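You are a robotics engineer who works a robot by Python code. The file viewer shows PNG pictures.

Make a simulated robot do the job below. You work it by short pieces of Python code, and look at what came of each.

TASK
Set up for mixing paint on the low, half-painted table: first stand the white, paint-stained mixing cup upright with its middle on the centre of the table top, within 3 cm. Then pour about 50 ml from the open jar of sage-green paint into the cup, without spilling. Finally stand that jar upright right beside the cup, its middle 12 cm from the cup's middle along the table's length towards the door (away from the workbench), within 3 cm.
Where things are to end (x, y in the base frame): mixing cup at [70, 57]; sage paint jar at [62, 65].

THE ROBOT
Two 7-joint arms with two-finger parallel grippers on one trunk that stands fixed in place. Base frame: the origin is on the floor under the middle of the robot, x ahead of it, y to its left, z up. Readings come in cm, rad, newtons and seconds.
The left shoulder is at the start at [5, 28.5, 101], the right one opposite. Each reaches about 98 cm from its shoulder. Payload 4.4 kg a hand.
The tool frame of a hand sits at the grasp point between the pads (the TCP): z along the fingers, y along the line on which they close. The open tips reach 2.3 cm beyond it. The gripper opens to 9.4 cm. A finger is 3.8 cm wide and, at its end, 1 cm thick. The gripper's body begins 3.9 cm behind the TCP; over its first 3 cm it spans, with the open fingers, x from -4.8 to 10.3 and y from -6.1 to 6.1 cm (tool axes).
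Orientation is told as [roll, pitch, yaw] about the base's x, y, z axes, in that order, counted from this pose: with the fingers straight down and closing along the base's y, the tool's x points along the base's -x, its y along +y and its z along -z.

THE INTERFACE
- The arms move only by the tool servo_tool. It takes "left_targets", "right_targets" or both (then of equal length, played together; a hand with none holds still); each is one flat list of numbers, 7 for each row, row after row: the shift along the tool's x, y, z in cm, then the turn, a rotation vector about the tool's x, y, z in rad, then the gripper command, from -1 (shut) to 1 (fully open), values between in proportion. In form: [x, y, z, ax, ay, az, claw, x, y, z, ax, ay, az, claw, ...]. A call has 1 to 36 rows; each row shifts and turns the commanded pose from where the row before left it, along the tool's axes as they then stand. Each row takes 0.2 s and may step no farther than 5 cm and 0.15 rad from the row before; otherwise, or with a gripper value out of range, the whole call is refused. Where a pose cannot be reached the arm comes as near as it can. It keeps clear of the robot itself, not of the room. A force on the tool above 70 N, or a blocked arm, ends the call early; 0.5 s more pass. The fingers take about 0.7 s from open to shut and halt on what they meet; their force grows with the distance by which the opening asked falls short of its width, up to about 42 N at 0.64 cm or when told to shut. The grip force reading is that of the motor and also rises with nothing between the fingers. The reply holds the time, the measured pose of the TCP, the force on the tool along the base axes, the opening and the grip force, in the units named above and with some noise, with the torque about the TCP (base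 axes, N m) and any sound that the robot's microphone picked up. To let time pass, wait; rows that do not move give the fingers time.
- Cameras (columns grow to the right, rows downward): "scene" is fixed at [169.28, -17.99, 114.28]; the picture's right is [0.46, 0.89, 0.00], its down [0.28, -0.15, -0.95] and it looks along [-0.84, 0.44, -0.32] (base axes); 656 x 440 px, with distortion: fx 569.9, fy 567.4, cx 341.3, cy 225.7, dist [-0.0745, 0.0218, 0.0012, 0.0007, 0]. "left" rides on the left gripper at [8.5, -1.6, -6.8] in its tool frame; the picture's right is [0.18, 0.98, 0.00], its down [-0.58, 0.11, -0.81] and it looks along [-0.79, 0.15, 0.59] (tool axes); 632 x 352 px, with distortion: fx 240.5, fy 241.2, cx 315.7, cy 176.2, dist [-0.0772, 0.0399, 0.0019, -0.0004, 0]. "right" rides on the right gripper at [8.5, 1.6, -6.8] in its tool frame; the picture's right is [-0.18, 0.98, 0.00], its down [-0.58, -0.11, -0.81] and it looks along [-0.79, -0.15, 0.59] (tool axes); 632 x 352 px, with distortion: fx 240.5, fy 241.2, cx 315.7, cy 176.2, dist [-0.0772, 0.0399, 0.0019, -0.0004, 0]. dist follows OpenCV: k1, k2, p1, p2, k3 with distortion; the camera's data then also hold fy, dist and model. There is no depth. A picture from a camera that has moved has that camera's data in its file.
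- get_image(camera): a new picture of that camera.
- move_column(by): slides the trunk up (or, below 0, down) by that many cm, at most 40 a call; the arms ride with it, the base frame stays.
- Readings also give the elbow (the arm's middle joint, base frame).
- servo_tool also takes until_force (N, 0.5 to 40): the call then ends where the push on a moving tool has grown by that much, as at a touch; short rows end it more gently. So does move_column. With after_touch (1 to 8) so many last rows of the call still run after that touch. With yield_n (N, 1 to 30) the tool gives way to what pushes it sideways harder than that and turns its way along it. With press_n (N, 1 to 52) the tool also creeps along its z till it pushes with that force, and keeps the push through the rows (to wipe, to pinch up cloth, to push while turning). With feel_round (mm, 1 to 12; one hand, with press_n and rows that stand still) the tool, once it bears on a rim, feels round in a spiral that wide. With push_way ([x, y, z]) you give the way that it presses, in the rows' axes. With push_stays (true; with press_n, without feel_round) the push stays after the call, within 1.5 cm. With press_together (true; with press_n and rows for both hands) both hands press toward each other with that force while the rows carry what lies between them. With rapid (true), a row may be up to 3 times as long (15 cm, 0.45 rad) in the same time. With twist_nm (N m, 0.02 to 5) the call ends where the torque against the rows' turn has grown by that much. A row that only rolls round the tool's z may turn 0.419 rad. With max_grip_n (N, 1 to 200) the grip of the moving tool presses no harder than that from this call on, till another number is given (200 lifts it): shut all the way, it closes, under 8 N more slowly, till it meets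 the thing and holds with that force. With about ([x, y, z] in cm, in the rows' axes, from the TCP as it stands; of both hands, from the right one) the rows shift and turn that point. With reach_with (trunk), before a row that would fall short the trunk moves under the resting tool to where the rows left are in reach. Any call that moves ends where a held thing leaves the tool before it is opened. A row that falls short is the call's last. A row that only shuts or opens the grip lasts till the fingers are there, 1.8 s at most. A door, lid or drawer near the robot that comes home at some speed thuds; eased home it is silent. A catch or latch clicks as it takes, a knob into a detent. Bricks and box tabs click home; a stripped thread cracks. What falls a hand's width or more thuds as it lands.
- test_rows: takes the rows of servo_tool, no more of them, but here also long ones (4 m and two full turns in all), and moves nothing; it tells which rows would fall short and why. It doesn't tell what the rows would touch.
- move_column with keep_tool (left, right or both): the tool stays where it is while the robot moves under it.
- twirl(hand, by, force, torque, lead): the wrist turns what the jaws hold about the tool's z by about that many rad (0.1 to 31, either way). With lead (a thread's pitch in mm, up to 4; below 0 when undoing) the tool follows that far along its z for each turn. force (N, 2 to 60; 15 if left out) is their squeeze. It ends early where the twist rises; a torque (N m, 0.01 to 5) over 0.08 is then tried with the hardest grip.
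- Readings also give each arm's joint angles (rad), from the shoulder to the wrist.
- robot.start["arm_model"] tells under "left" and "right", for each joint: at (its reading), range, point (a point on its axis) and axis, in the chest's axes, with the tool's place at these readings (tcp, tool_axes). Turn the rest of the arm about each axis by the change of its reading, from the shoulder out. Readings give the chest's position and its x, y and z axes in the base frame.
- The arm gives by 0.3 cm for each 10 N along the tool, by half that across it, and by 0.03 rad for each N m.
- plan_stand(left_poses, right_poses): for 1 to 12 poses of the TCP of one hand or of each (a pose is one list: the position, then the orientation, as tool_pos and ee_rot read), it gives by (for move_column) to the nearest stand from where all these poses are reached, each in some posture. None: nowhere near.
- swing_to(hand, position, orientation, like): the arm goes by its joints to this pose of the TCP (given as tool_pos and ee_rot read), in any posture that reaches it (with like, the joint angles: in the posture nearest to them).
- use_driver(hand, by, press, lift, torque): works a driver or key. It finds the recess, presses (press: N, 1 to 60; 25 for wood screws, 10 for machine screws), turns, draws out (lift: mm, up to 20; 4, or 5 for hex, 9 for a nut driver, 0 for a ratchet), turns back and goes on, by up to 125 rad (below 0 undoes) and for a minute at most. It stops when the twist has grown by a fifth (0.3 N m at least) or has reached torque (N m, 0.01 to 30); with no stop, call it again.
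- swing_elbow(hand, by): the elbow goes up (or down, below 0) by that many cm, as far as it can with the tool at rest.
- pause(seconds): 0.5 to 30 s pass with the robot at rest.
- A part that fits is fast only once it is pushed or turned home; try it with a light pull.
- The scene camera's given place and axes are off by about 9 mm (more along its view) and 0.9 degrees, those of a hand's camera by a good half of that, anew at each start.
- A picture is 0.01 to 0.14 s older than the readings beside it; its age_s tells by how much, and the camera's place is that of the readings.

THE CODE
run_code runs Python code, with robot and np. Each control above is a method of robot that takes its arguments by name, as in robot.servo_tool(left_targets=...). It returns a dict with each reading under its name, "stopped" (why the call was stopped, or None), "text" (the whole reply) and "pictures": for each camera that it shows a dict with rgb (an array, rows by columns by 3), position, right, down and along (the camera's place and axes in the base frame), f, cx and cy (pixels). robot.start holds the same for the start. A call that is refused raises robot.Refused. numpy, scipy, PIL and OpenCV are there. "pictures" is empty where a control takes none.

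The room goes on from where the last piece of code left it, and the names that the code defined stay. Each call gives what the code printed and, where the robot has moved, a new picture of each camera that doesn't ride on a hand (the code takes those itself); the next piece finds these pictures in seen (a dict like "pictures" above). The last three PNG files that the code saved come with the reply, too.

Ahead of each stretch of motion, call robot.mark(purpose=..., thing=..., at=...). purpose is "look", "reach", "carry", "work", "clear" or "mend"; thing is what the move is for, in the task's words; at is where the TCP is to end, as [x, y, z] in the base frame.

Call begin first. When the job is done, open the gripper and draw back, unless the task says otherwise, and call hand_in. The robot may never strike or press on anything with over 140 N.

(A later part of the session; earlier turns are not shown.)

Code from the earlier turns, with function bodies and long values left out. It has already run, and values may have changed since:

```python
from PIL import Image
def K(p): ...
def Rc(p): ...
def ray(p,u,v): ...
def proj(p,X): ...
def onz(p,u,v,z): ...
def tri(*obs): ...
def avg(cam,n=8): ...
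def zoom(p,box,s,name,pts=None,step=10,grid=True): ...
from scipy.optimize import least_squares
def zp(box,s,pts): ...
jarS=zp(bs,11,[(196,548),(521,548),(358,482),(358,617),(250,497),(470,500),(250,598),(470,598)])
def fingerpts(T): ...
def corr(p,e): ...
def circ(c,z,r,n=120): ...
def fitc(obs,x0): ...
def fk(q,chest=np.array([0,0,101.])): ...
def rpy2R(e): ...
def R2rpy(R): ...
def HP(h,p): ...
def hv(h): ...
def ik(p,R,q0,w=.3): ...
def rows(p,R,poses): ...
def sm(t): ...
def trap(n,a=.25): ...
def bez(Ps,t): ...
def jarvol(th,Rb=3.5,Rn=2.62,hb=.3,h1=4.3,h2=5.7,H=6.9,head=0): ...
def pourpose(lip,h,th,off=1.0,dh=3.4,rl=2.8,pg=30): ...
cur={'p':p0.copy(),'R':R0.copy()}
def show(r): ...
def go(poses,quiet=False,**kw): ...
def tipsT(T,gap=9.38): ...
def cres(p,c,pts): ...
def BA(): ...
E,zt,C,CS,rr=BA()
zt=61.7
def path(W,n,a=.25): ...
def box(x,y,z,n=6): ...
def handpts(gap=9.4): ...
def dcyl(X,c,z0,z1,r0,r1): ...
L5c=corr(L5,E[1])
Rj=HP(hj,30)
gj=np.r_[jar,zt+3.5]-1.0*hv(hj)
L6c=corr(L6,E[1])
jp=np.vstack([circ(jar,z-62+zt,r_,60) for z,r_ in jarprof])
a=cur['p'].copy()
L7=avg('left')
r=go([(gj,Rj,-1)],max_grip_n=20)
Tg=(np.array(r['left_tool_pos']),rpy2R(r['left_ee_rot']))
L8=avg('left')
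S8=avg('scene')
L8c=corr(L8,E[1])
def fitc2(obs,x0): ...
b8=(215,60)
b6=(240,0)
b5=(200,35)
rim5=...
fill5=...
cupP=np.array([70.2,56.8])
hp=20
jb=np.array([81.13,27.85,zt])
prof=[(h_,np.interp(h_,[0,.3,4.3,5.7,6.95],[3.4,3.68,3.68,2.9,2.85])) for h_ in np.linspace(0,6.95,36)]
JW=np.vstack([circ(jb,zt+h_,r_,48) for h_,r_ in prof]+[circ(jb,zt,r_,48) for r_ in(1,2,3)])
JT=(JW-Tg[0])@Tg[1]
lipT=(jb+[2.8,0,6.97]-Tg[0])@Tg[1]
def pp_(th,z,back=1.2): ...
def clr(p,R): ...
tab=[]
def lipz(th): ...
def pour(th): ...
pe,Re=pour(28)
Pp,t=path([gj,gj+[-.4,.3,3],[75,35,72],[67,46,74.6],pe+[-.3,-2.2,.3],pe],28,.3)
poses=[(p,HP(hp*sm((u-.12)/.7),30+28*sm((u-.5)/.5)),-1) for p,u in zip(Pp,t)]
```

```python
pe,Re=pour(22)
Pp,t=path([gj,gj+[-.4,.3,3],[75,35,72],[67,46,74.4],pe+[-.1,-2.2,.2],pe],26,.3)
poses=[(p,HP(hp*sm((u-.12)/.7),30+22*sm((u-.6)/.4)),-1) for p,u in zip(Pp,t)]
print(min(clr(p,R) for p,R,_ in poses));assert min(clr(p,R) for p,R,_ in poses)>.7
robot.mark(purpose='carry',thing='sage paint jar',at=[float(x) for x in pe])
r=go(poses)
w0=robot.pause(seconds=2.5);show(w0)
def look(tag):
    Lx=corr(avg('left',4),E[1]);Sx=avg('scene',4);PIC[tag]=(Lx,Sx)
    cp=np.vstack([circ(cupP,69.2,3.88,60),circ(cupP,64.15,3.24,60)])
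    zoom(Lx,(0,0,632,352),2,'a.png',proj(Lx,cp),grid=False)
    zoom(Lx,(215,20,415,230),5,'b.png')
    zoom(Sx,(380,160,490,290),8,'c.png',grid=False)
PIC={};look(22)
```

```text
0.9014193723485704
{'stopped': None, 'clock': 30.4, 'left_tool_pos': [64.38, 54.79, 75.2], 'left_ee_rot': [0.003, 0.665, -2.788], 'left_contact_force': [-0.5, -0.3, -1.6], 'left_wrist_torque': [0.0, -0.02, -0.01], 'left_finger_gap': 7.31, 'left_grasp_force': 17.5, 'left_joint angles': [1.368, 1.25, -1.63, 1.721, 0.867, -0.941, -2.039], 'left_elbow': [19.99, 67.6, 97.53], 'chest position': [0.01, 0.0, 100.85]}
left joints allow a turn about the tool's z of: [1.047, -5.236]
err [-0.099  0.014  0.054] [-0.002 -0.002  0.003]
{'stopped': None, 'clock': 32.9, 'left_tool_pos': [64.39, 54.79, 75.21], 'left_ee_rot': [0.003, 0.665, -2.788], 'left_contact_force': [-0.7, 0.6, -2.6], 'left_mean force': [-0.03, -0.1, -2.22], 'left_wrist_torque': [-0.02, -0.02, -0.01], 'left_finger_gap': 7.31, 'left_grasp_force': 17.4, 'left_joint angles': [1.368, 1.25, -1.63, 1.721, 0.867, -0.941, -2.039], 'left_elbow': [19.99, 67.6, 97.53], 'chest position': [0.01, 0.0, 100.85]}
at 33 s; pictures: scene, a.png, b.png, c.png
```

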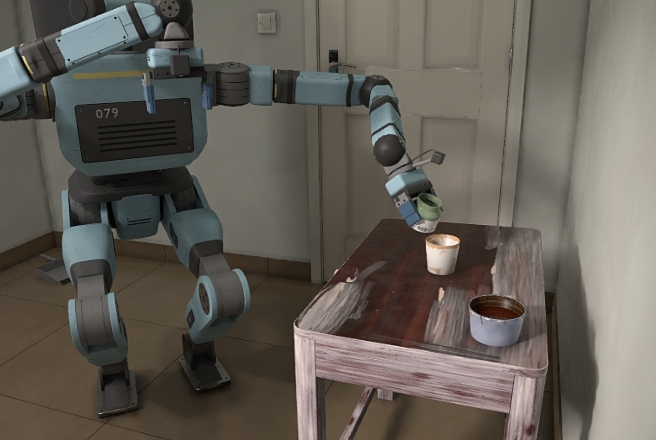

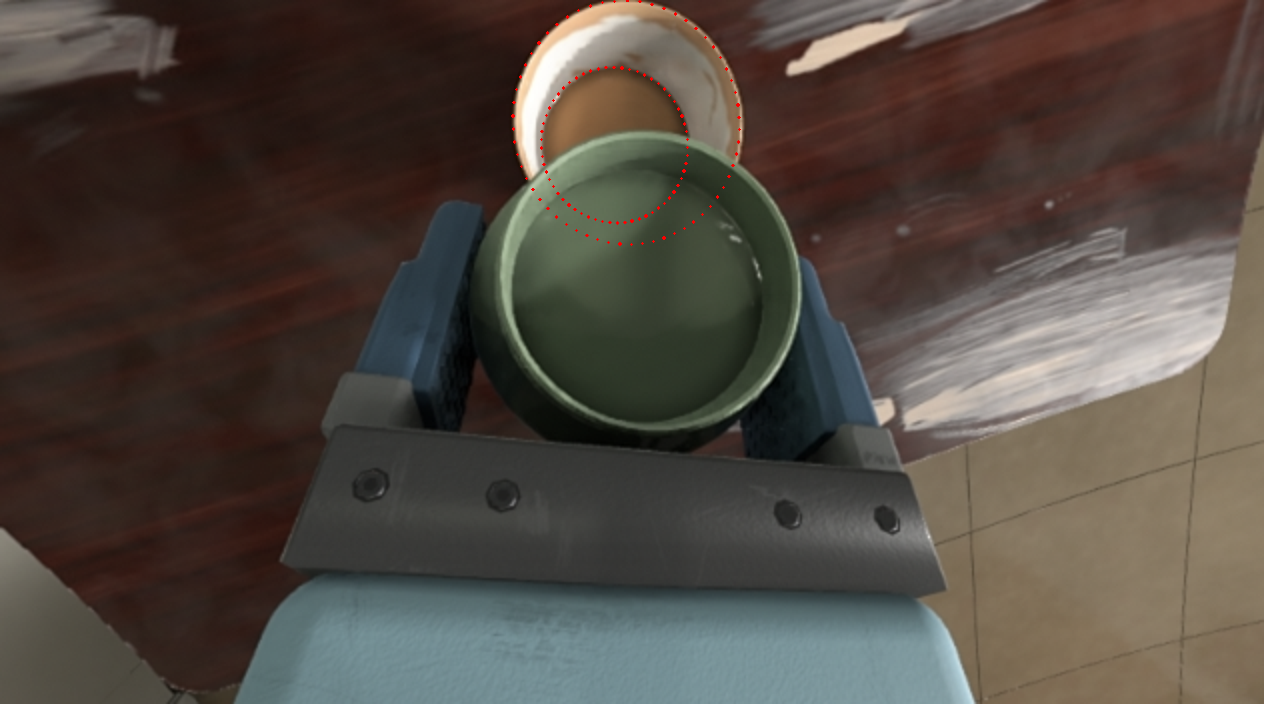

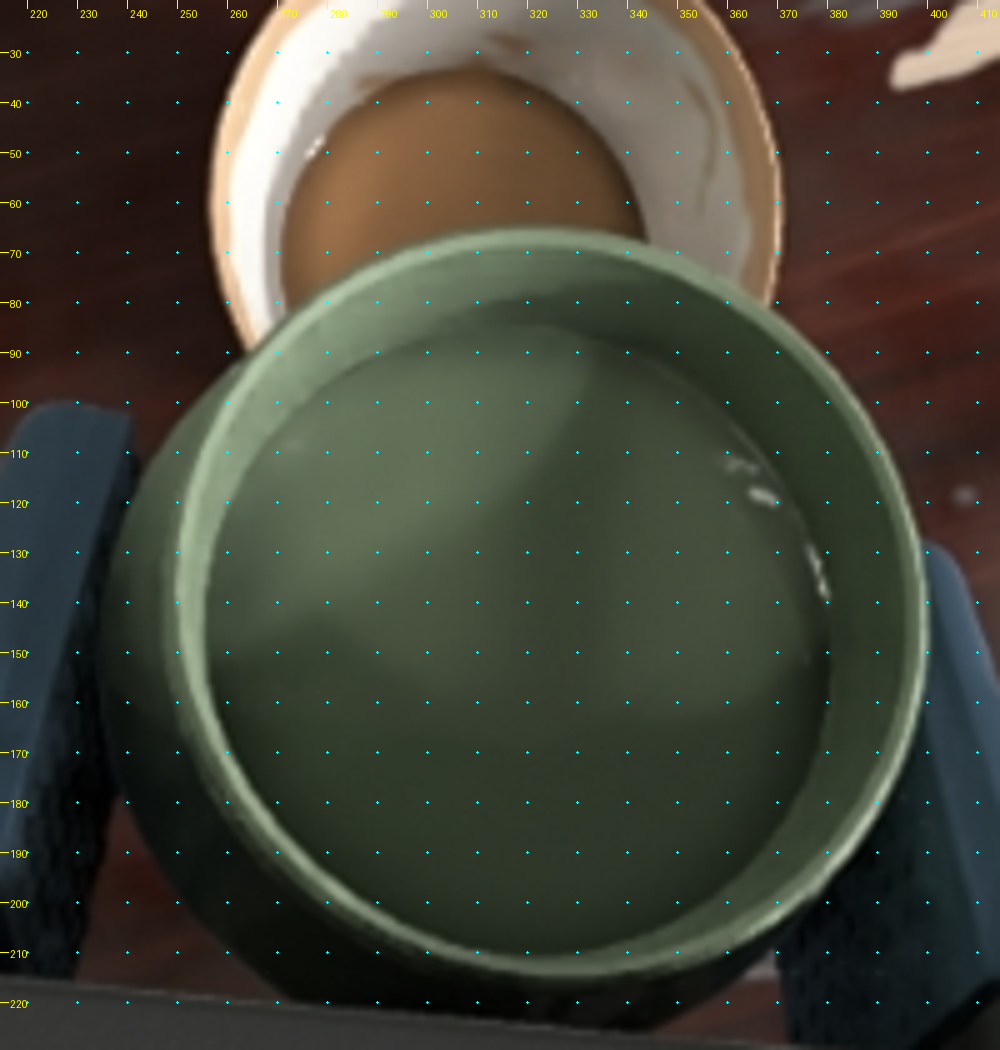

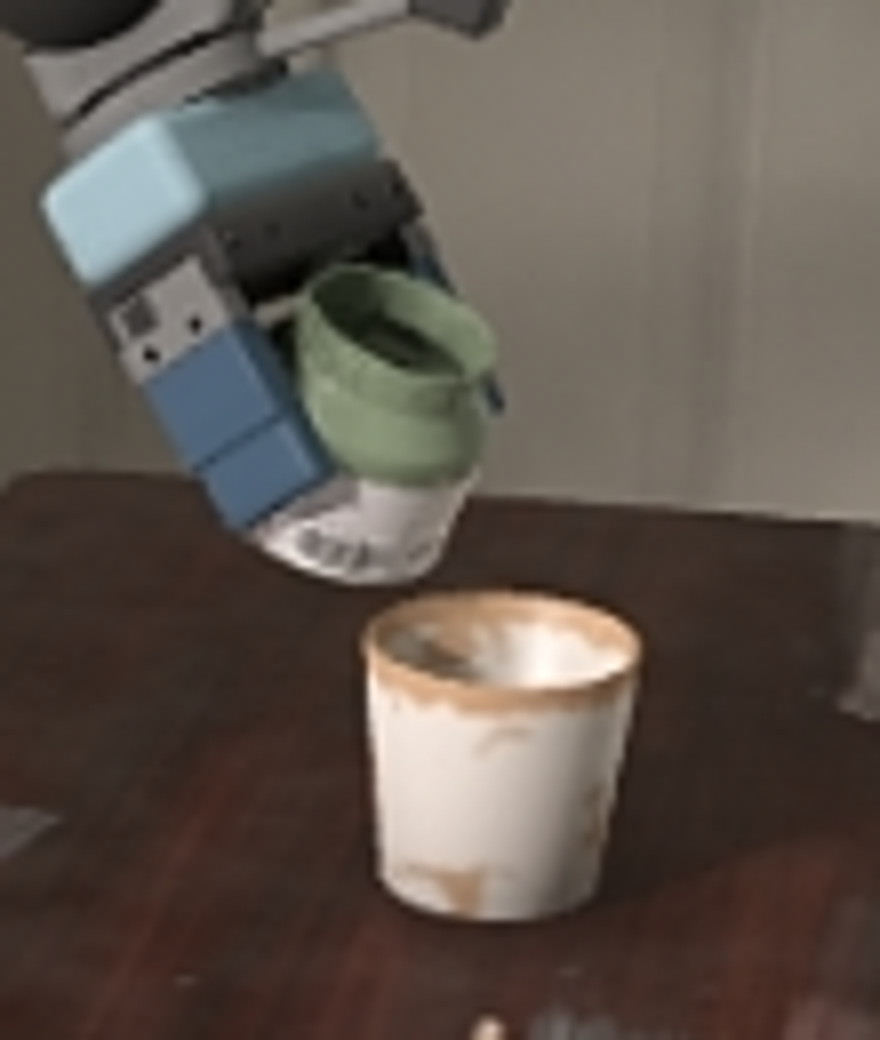

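```python
kw=dict(Rb=3.55,Rn=2.69,hb=.2,h1=4.3,h2=5.65,H=6.97)
V0=jarvol(22,head=-1.25*np.cos(np.radians(22)),**kw);print(V0)
for th in range(34,60,2): print(th,[round(V0-jarvol(th,head=hd,**kw),1) for hd in(0,.1,.2)],round(clr(*pour(th)),2))
Lx=PIC[22][0];bb=(215,20)
f22=zp(bb,5,[(480,66),(400,77),(330,130),(285,210),(281,280),(560,92),(620,160),(647,230)])
print(fitc2([(Lx,f22),(L5c,fill5)],[70.2,56.8,64.2,3.2]))
r22=zp(bb,5,[(295,0),(235,90),(210,200),(243,340),(705,0),(762,100),(782,210),(771,305)])
print(fitc2([(Lx,r22),(L5c,rim5)],[70.2,56.8,69.2,3.9]))
```

```text
170.72953315687653
34 [-12.1, -15.8, -19.4] 0.82
36 [-6.9, -10.7, -14.4] 0.78
38 [-1.4, -5.3, -9.2] 0.76
40 [4.5, 0.4, -3.7] 0.76
42 [10.7, 6.5, 2.3] 0.75
44 [17.5, 13.0, 8.6] 0.78
46 [24.7, 20.0, 15.4] 0.79
48 [32.5, 27.6, 22.8] 0.79
50 [40.5, 35.6, 30.7] 0.78
52 [48.6, 43.7, 38.8] 0.81
54 [56.5, 51.7, 46.8] 0.84
56 [64.2, 59.5, 54.7] 0.86
58 [71.7, 67.0, 62.3] 0.86
(array([70.343, 56.709, 63.344,  3.416]), array([ 0.2, -0. , -0.7, -0. , -0.2,  0.6, -0.3, -0.2,  0.8, -0.5, -0.2,
        0.3, -0.1,  0.5,  0.4, -0.1, -0.8, -0.4,  0.9, -0.4]))
(array([70.287, 56.736, 68.926,  3.98 ]), array([-2.4, -1.2, -0.1, -0.4,  0.4,  0.2,  0.3,  0.7,  0.7,  0.1, -0.4,
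        0.7,  2.3, -0.8,  1.3, -2.5, -0.2,  0.1,  0.7]))
at 33 s; pictures: none, as the robot has not moved
```

```python
ths=[22.6,24,26,28.3,30.7,33,35.1,37,38.7,40.2,41.6,42.9,44.1,45.3,46.4,47.5,48.5,49.4,50.1,50.6,51]
robot.mark(purpose='work',thing='pour sage paint into the mixing cup',at=[float(x) for x in pour(53)[0]])
r=go([(*pour(x),-1) for x in ths])
La=corr(robot.get_image(camera='left')['pictures']['left'],E[1]);Sa=robot.get_image(camera='scene')['pictures']['scene']
w1=robot.pause(seconds=2);show(w1)
look(51)
zoom(La,(215,20,415,230),4,'t1.png');zoom(Sa,(380,160,490,290),6,'t2.png',grid=False)
im=Image.new('RGB',(1460,840));im.paste(Image.open('t1.png'),(0,0));im.paste(Image.open('t2.png'),(800,0));im.save('d.png')
Image.open('b.png').save('b2.png');Image.open('c.png').save('c2.png')
```

```text
{'stopped': None, 'clock': 37.5, 'left_tool_pos': [64.28, 54.79, 74.65], 'left_ee_rot': [0.005, 0.157, -2.792], 'left_contact_force': [1.3, 0.7, -2.9], 'left_wrist_torque': [-0.03, -0.01, 0.0], 'left_finger_gap': 7.31, 'left_grasp_force': 17.1, 'left_joint angles': [1.463, 1.138, -1.66, 1.491, 1.436, -1.26, -2.409], 'left_elbow': [24.3, 65.66, 98.05], 'chest position': [-0.0, 0.03, 100.48]}
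left joints allow a turn about the tool's z of: [0.524, -5.411]
err [-0.005  0.084  0.151] [-0.005 -0.002 -0.   ]
{'stopped': None, 'clock': 39.6, 'left_tool_pos': [64.29, 54.78, 74.65], 'left_ee_rot': [0.004, 0.157, -2.792], 'left_contact_force': [-0.2, 0.2, -1.9], 'left_mean force': [0.06, 0.05, -1.96], 'left_wrist_torque': [-0.01, -0.02, 0.01], 'left_finger_gap': 7.31, 'left_grasp_force': 18.0, 'left_joint angles': [1.463, 1.138, -1.66, 1.491, 1.435, -1.26, -2.409], 'left_elbow': [24.3, 65.66, 98.05], 'chest position': [0.01, 0.02, 100.48]}
at 40 s; pictures: scene, d.png, b2.png, c2.png
```

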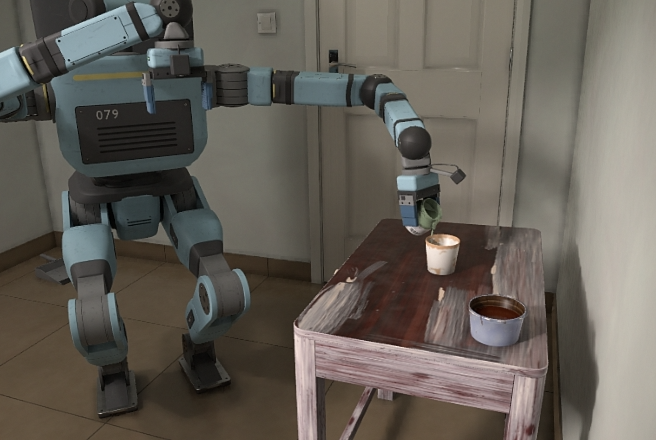

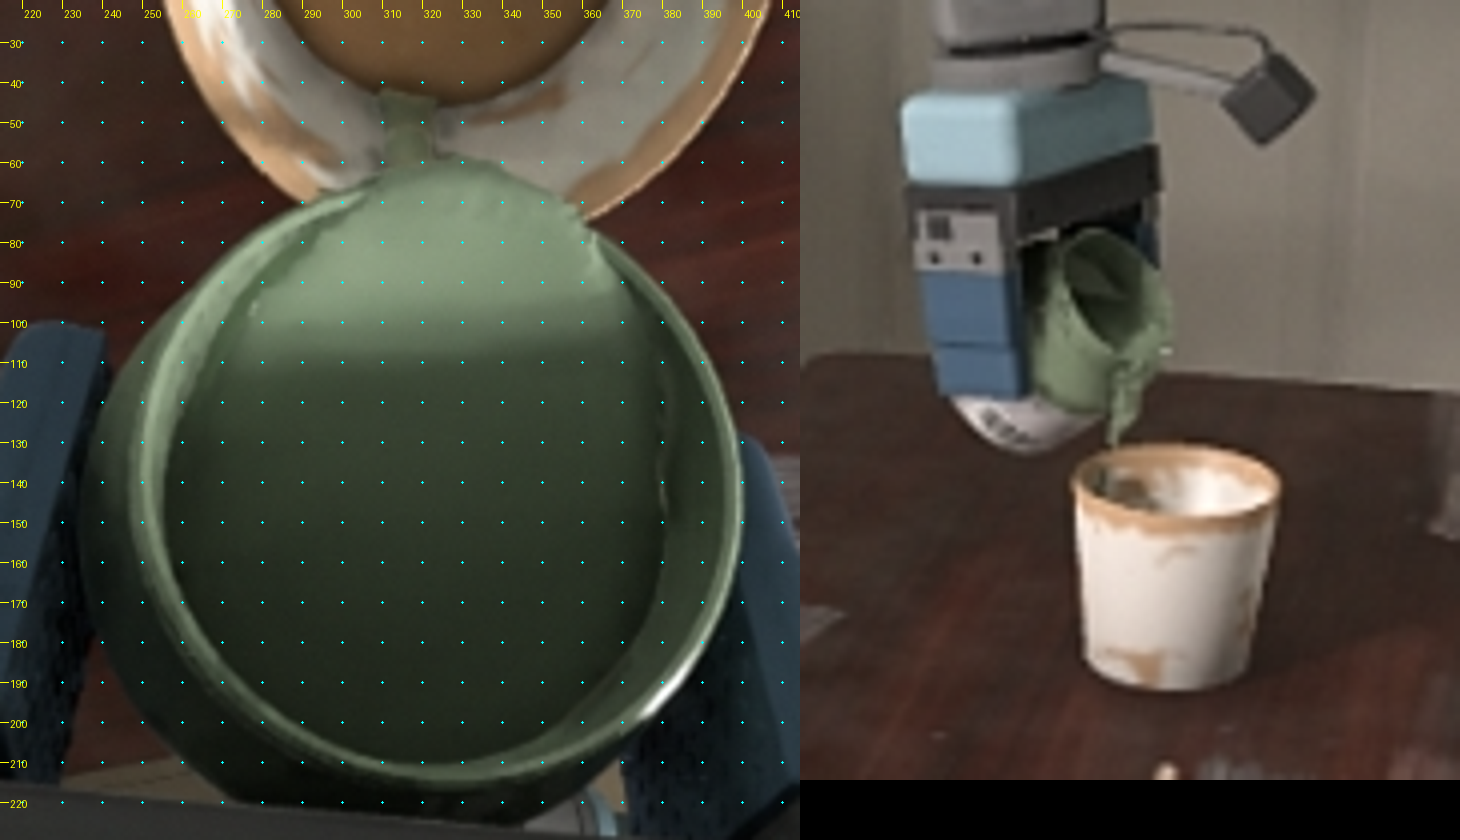

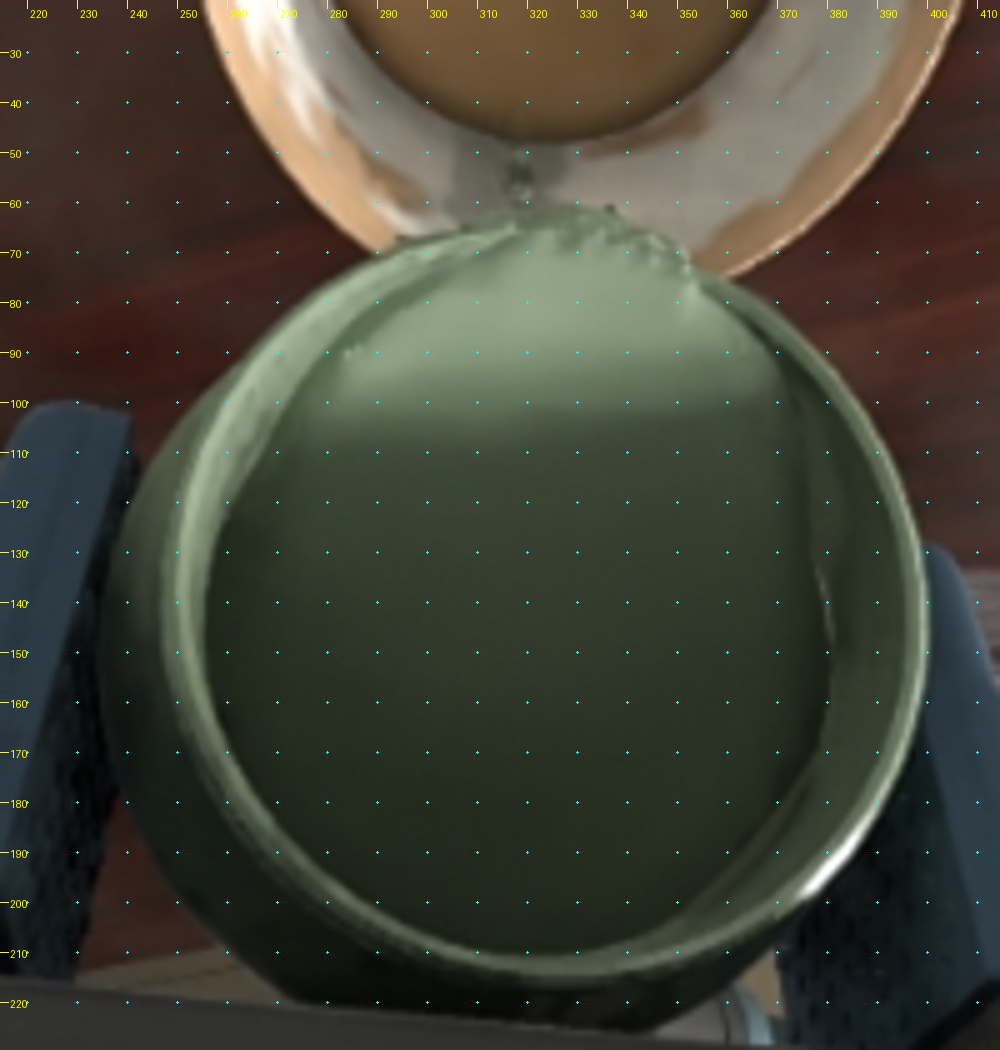

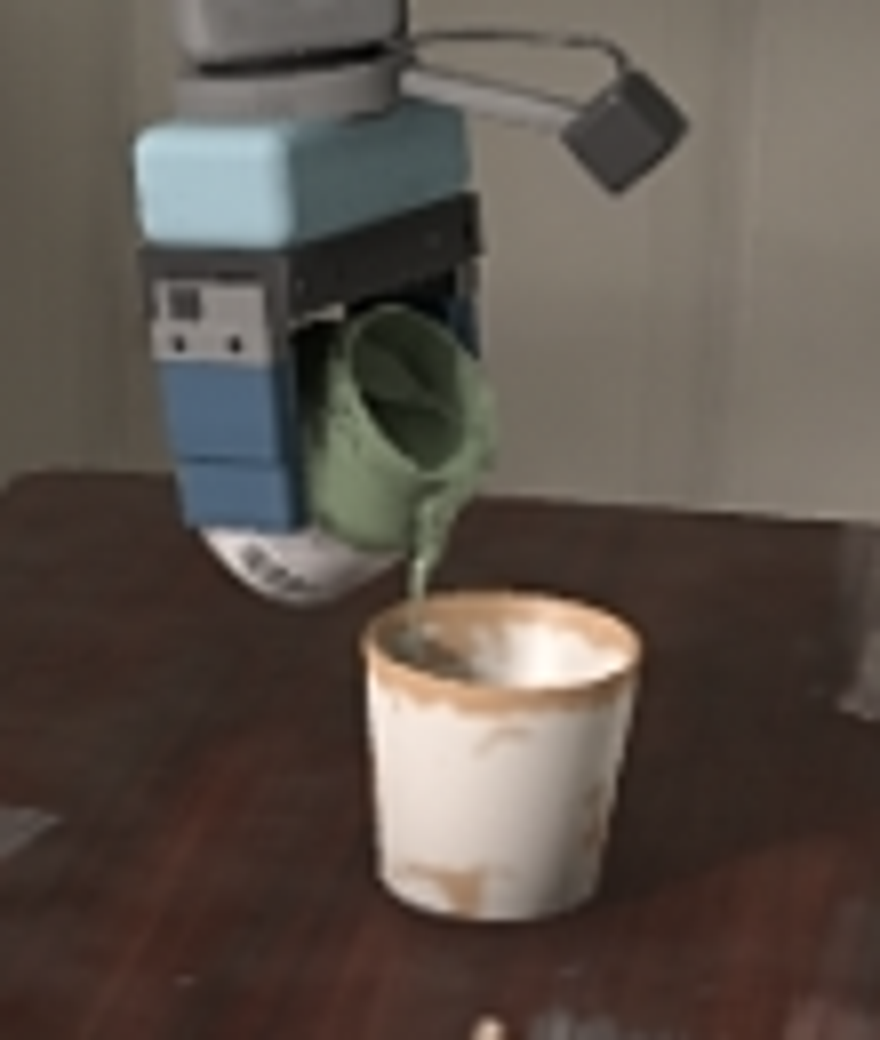

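```python
z0=lipz(51)
poses=[(*pp_(51+1*t,z0+(74.8-z0)*min(1,t*1.15),1.2-1.9*t),-1) for t in trap(6,.4)]
r=go(poses)
Lb=corr(robot.get_image(camera='left')['pictures']['left'],E[1]);Sb=robot.get_image(camera='scene')['pictures']['scene']
def rin(z): return np.interp(z,[61.7,69.2],[3.02,3.8])
def lev(p,zs=(64.05,64.55,65.05,65.55)): return proj(p,np.vstack([circ(cupP,z,rin(z),90) for z in zs]))
zoom(Lb,(230,0,430,110),6,'a.png',lev(Lb))
zoom(Sb,(380,160,490,290),8,'c.png',grid=False)
zoom(Lb,(0,0,632,352),2,'b.png',grid=False)
```

```text
{'stopped': None, 'clock': 44.7, 'left_tool_pos': [66.09, 55.33, 75.86], 'left_ee_rot': [0.004, 0.146, -2.791], 'left_contact_force': [-0.4, -0.1, -1.8], 'left_wrist_torque': [0.0, 0.01, 0.0], 'left_finger_gap': 7.3, 'left_grasp_force': 17.1, 'left_joint angles': [1.475, 1.1, -1.642, 1.414, 1.463, -1.293, -2.456], 'left_elbow': [25.72, 64.91, 98.33], 'chest position': [-0.0, 0.02, 100.48]}
left joints allow a turn about the tool's z of: [0.524, -5.411]
err [ 0.004 -0.031  0.085] [-0.002 -0.007  0.001]
at 45 s; pictures: scene, a.png, c.png, b.png
```

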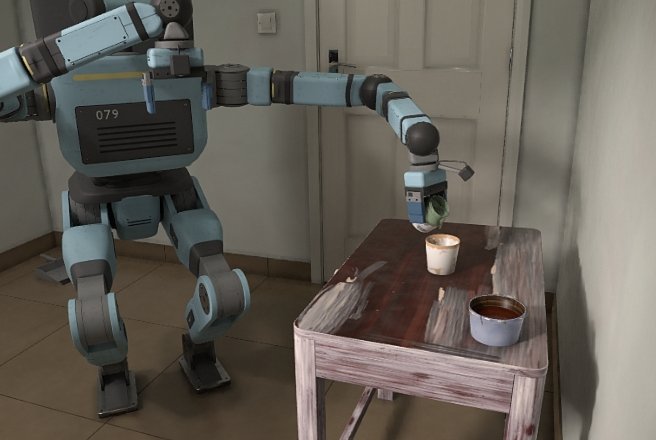

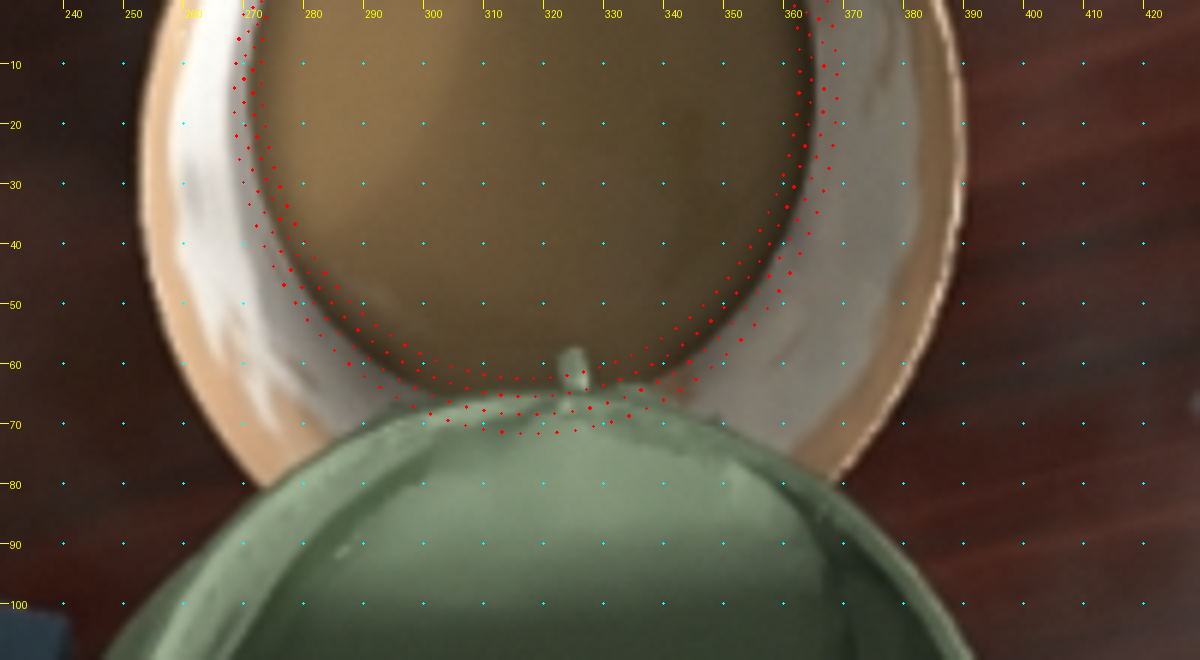

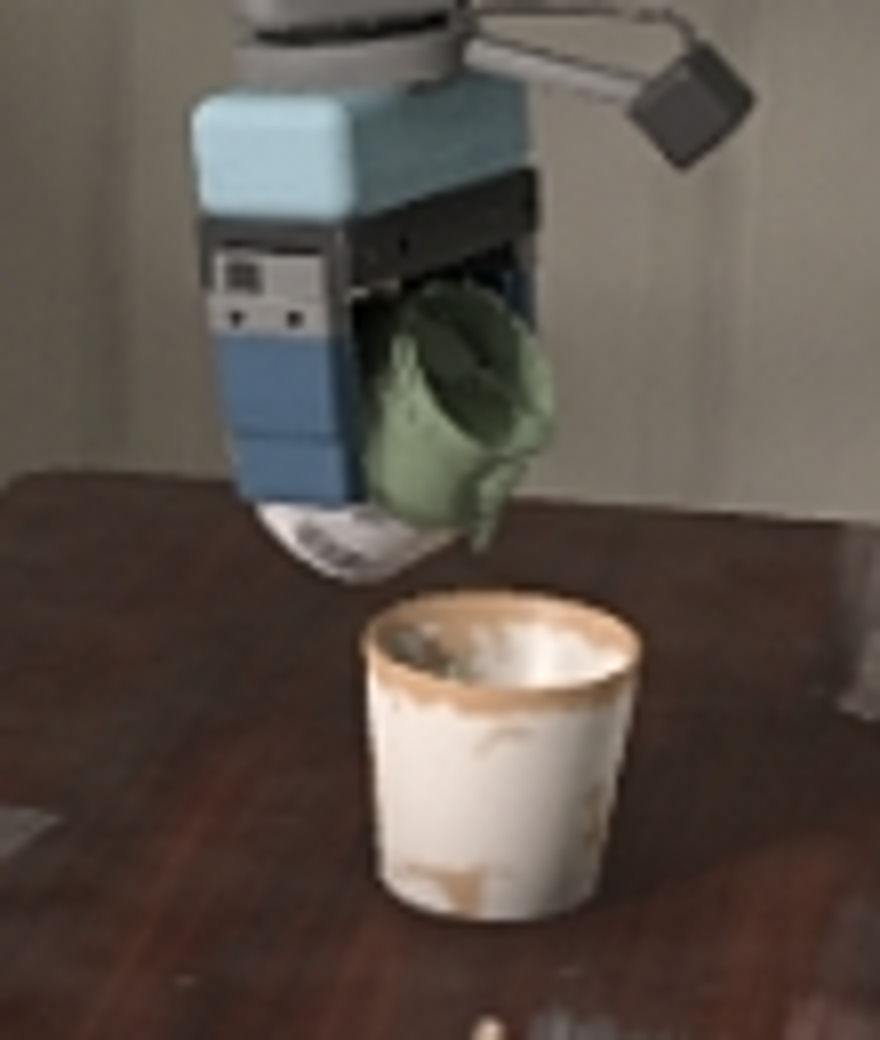

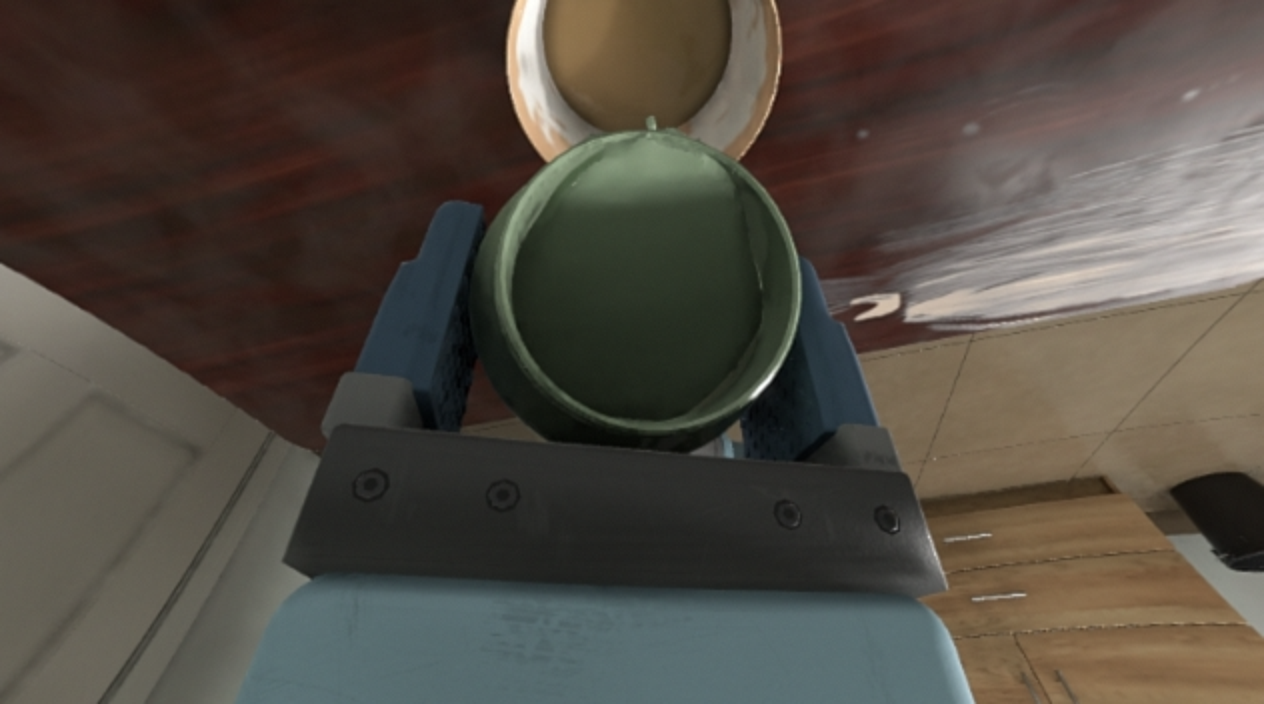

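```python
w2=robot.pause(seconds=2);print(w2['left_mean force'],w2['clock'])
Lx=corr(avg('left',3),E[1]);Sx=avg('scene',3);PIC[52]=(Lx,Sx)
from scipy.ndimage import map_coordinates,gaussian_filter
def edges(p,c,z,r_,sign,w=7,jarheld=True):
    g_=gaussian_filter(p['rgb'][...,2 if sign>0 else 0].astype(float),.6)
    A=proj(p,circ(c,z,r_,120));cen=proj(p,[c[0],c[1],z])[0];out=[]
    for i,a in enumerate(A):
        t=A[(i+1)%120]-A[i-1];n=np.array([t[1],-t[0]]);n/=np.linalg.norm(n);n*=np.sign(n@(a-cen))
        s=np.arange(-w,w,.1);q=a+s[:,None]*n
        if q[:,1].min()<1 or q[:,1].max()>215: continue
        if jarheld and np.min(np.linalg.norm(q-[323,141],axis=1))<82: continue
        v=map_coordinates(g_,[q[:,1],q[:,0]],order=3);d=np.gradient(v)*sign
        out.append(q[d.argmax()])
    return np.array(out)
def level(p,zg,jarheld=True):
    er=edges(p,cupP,69.2,3.88,-1,5,jarheld)
    a=least_squares(lambda c:cres(p,np.array([c[0],c[1],69.2,c[2]]),er),[*cupP,3.9],loss='soft_l1',f_scale=.4).x
    ef=edges(p,cupP,zg,rin(zg),1,5,jarheld)
    b=least_squares(lambda c:cres(p,np.array([c[0],c[1],c[2],rin(c[2])]),ef),[*cupP,zg],loss='soft_l1',f_scale=.3)
    c_=least_squares(lambda c:cres(p,np.array([a[0],a[1],c[0],rin(c[0])]),ef),[zg],loss='soft_l1',f_scale=.3)
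    print('rim',a,'fill free',b.x,round(np.median(abs(b.fun)),2),'coaxial',c_.x,round(np.median(abs(c_.fun)),2),len(ef));return ef
level(L5c,64.1,False);level(PIC[22][0],64.1);level(La,64.4);level(PIC[51][0],64.6);level(Lb,64.7);ef=level(Lx,64.8)
zoom(Lx,(230,0,430,110),6,'a.png',ef)
zoom(Sx,(380,160,490,290),8,'c.png',grid=False)
```

```text
[0.02, -0.11, -1.79] 50.2
rim [70.194 56.774  3.883] fill free [70.181 56.788 64.095] 0.19 coaxial [64.084] 0.29 111
rim [70.223 56.709  3.92 ] fill free [70.215 56.734 64.133] 0.13 coaxial [64.14] 0.25 53
rim [70.182 56.656  3.904] fill free [70.168 56.672 64.273] 0.1 coaxial [64.274] 0.3 53
rim [70.186 56.661  3.91 ] fill free [70.147 56.666 64.587] 0.06 coaxial [64.647] 0.3 53
rim [70.142 56.751  3.915] fill free [70.108 56.759 64.843] 0.08 coaxial [64.859] 0.3 50
rim [70.126 56.742  3.935] fill free [70.101 56.755 65.025] 0.07 coaxial [65.033] 0.33 49
at 50 s; pictures: scene, a.png, c.png
```

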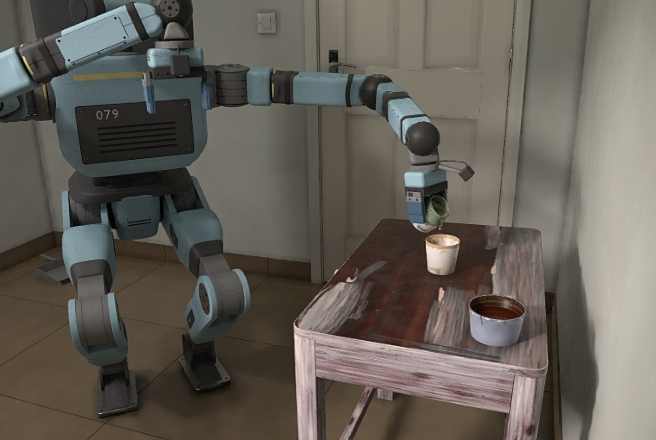

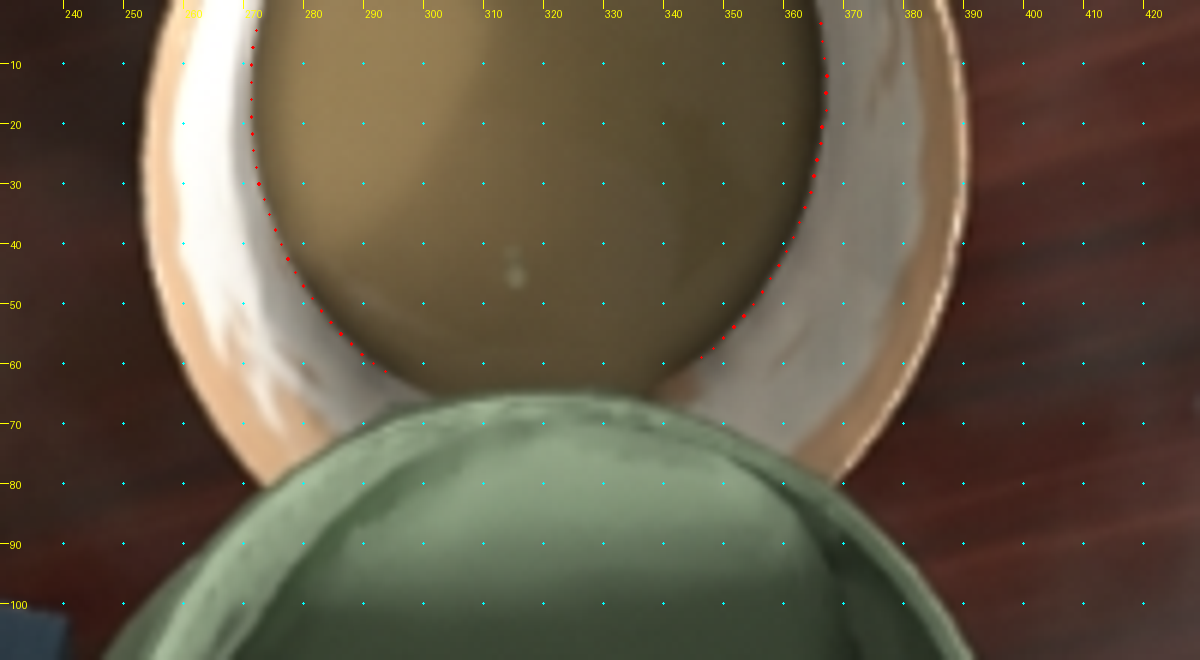

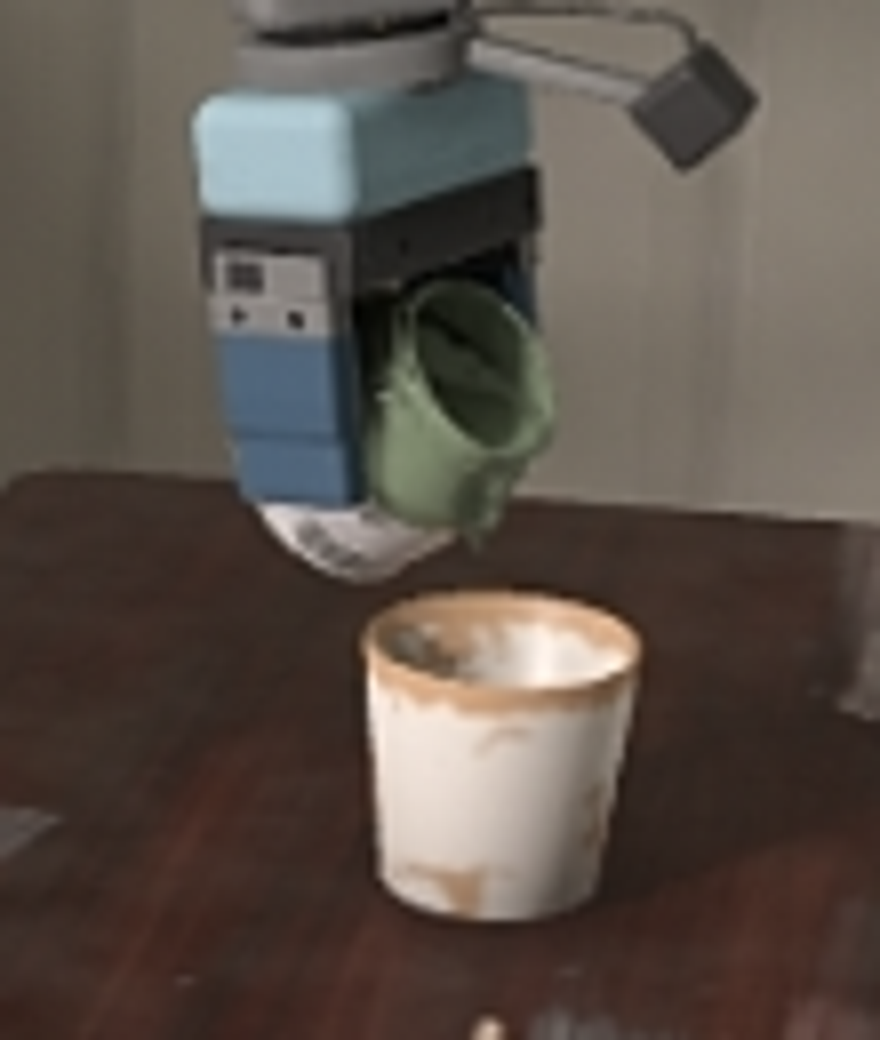

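```python
poses=[(*pp_(52+4.5*t,74.8-.4*t,-.7),-1) for t in trap(6,.4)]
robot.mark(purpose='work',thing='pour sage paint into the mixing cup',at=[float(x) for x in poses[-1][0]])
r=go(poses)
Lb=corr(robot.get_image(camera='left')['pictures']['left'],E[1]);Sb=robot.get_image(camera='scene')['pictures']['scene']
w3=robot.pause(seconds=2.5);print(w3['left_mean force'],w3['clock'])
Lx=corr(robot.get_image(camera='left')['pictures']['left'],E[1]);Sx=robot.get_image(camera='scene')['pictures']['scene'];PIC[56]=(Lx,Sx)
level(Lb,65.1);ef=level(Lx,65.3)
zoom(Sb,(380,160,490,290),6,'b.png',grid=False)
zoom(Lx,(230,0,430,110),6,'a.png',ef)
zoom(Sx,(380,160,490,290),6,'c.png',grid=False)
```

```text
{'stopped': None, 'clock': 52.0, 'left_tool_pos': [66.11, 55.34, 75.78], 'left_ee_rot': [-0.001, 0.061, -2.794], 'left_contact_force': [0.5, -0.3, -1.3], 'left_wrist_torque': [0.02, -0.02, -0.01], 'left_finger_gap': 7.3, 'left_grasp_force': 17.5, 'left_joint angles': [1.475, 1.07, -1.637, 1.358, 1.518, -1.367, -2.496], 'left_elbow': [26.89, 64.5, 97.92], 'chest position': [-0.0, 0.02, 100.48]}
left joints allow a turn about the tool's z of: [0.349, -5.411]
err [-0.062 -0.053  0.011] [ 0.001  0.    -0.001]
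[0.07, 0.0, -1.6] 54.5
rim [70.111 56.653  3.914] fill free [70.072 56.644 65.069] 0.1 coaxial [65.118] 0.18 52
rim [70.107 56.649  3.911] fill free [70.07  56.643 65.261] 0.09 coaxial [65.303] 0.2 51
at 55 s; pictures: scene, b.png, a.png, c.png
```

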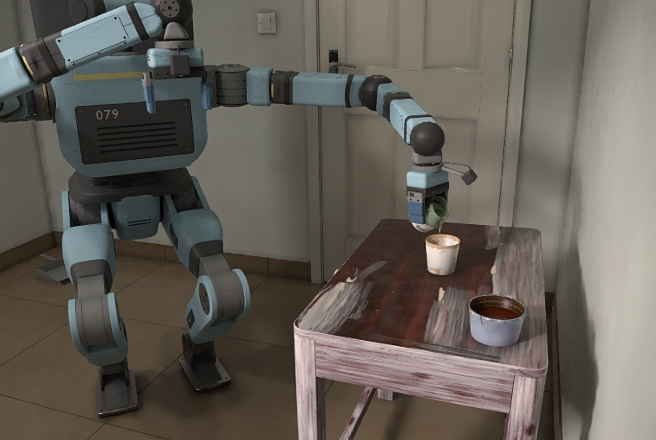

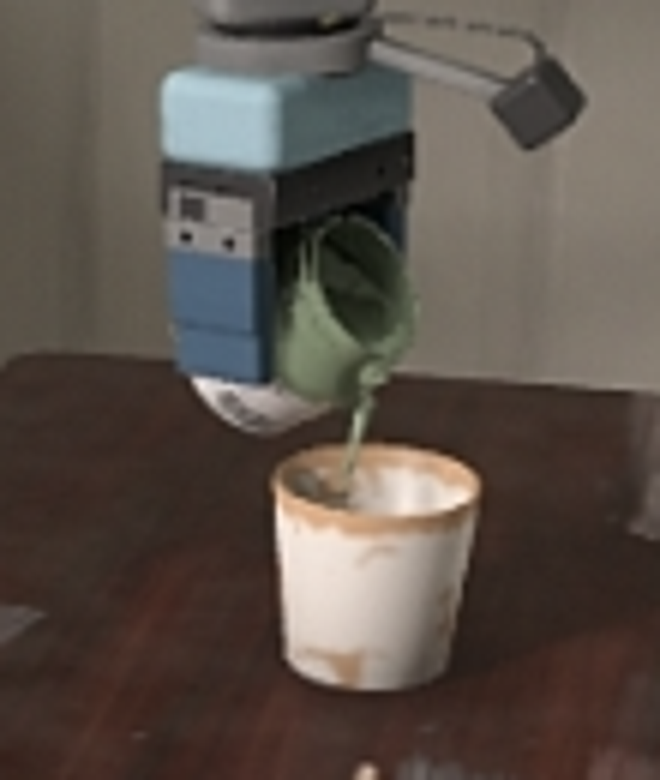

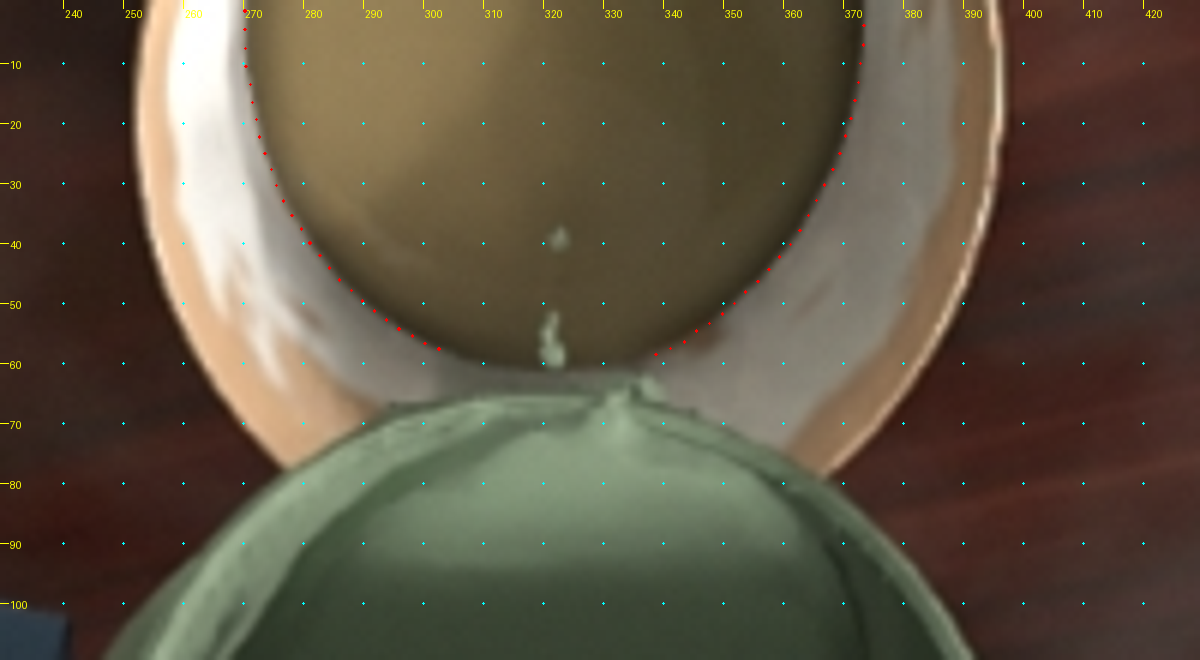

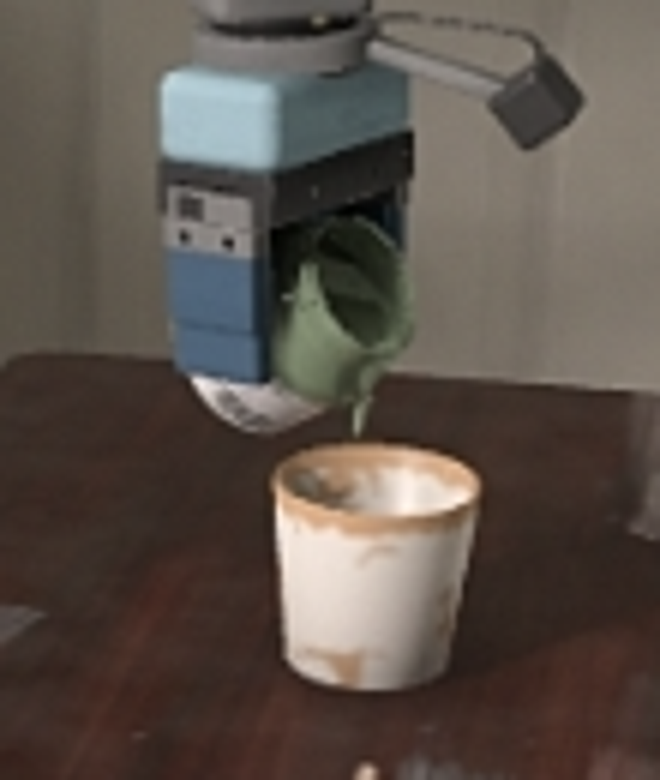

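```python
w4=robot.pause(seconds=3);print(w4['left_mean force'],w4['clock'])
Lx=corr(robot.get_image(camera='left')['pictures']['left'],E[1]);Sx=robot.get_image(camera='scene')['pictures']['scene'];PIC[57]=(Lx,Sx)
ef=level(Lx,65.4)
zoom(Lx,(230,0,430,230),5,'a.png',ef)
zoom(Sx,(380,160,490,290),6,'c.png',grid=False)
```

```text
[-0.07, -0.1, -1.73] 60.9
rim [70.109 56.648  3.91 ] fill free [70.083 56.65  65.456] 0.07 coaxial [65.482] 0.21 50
at 61 s; pictures: scene, a.png, c.png
```

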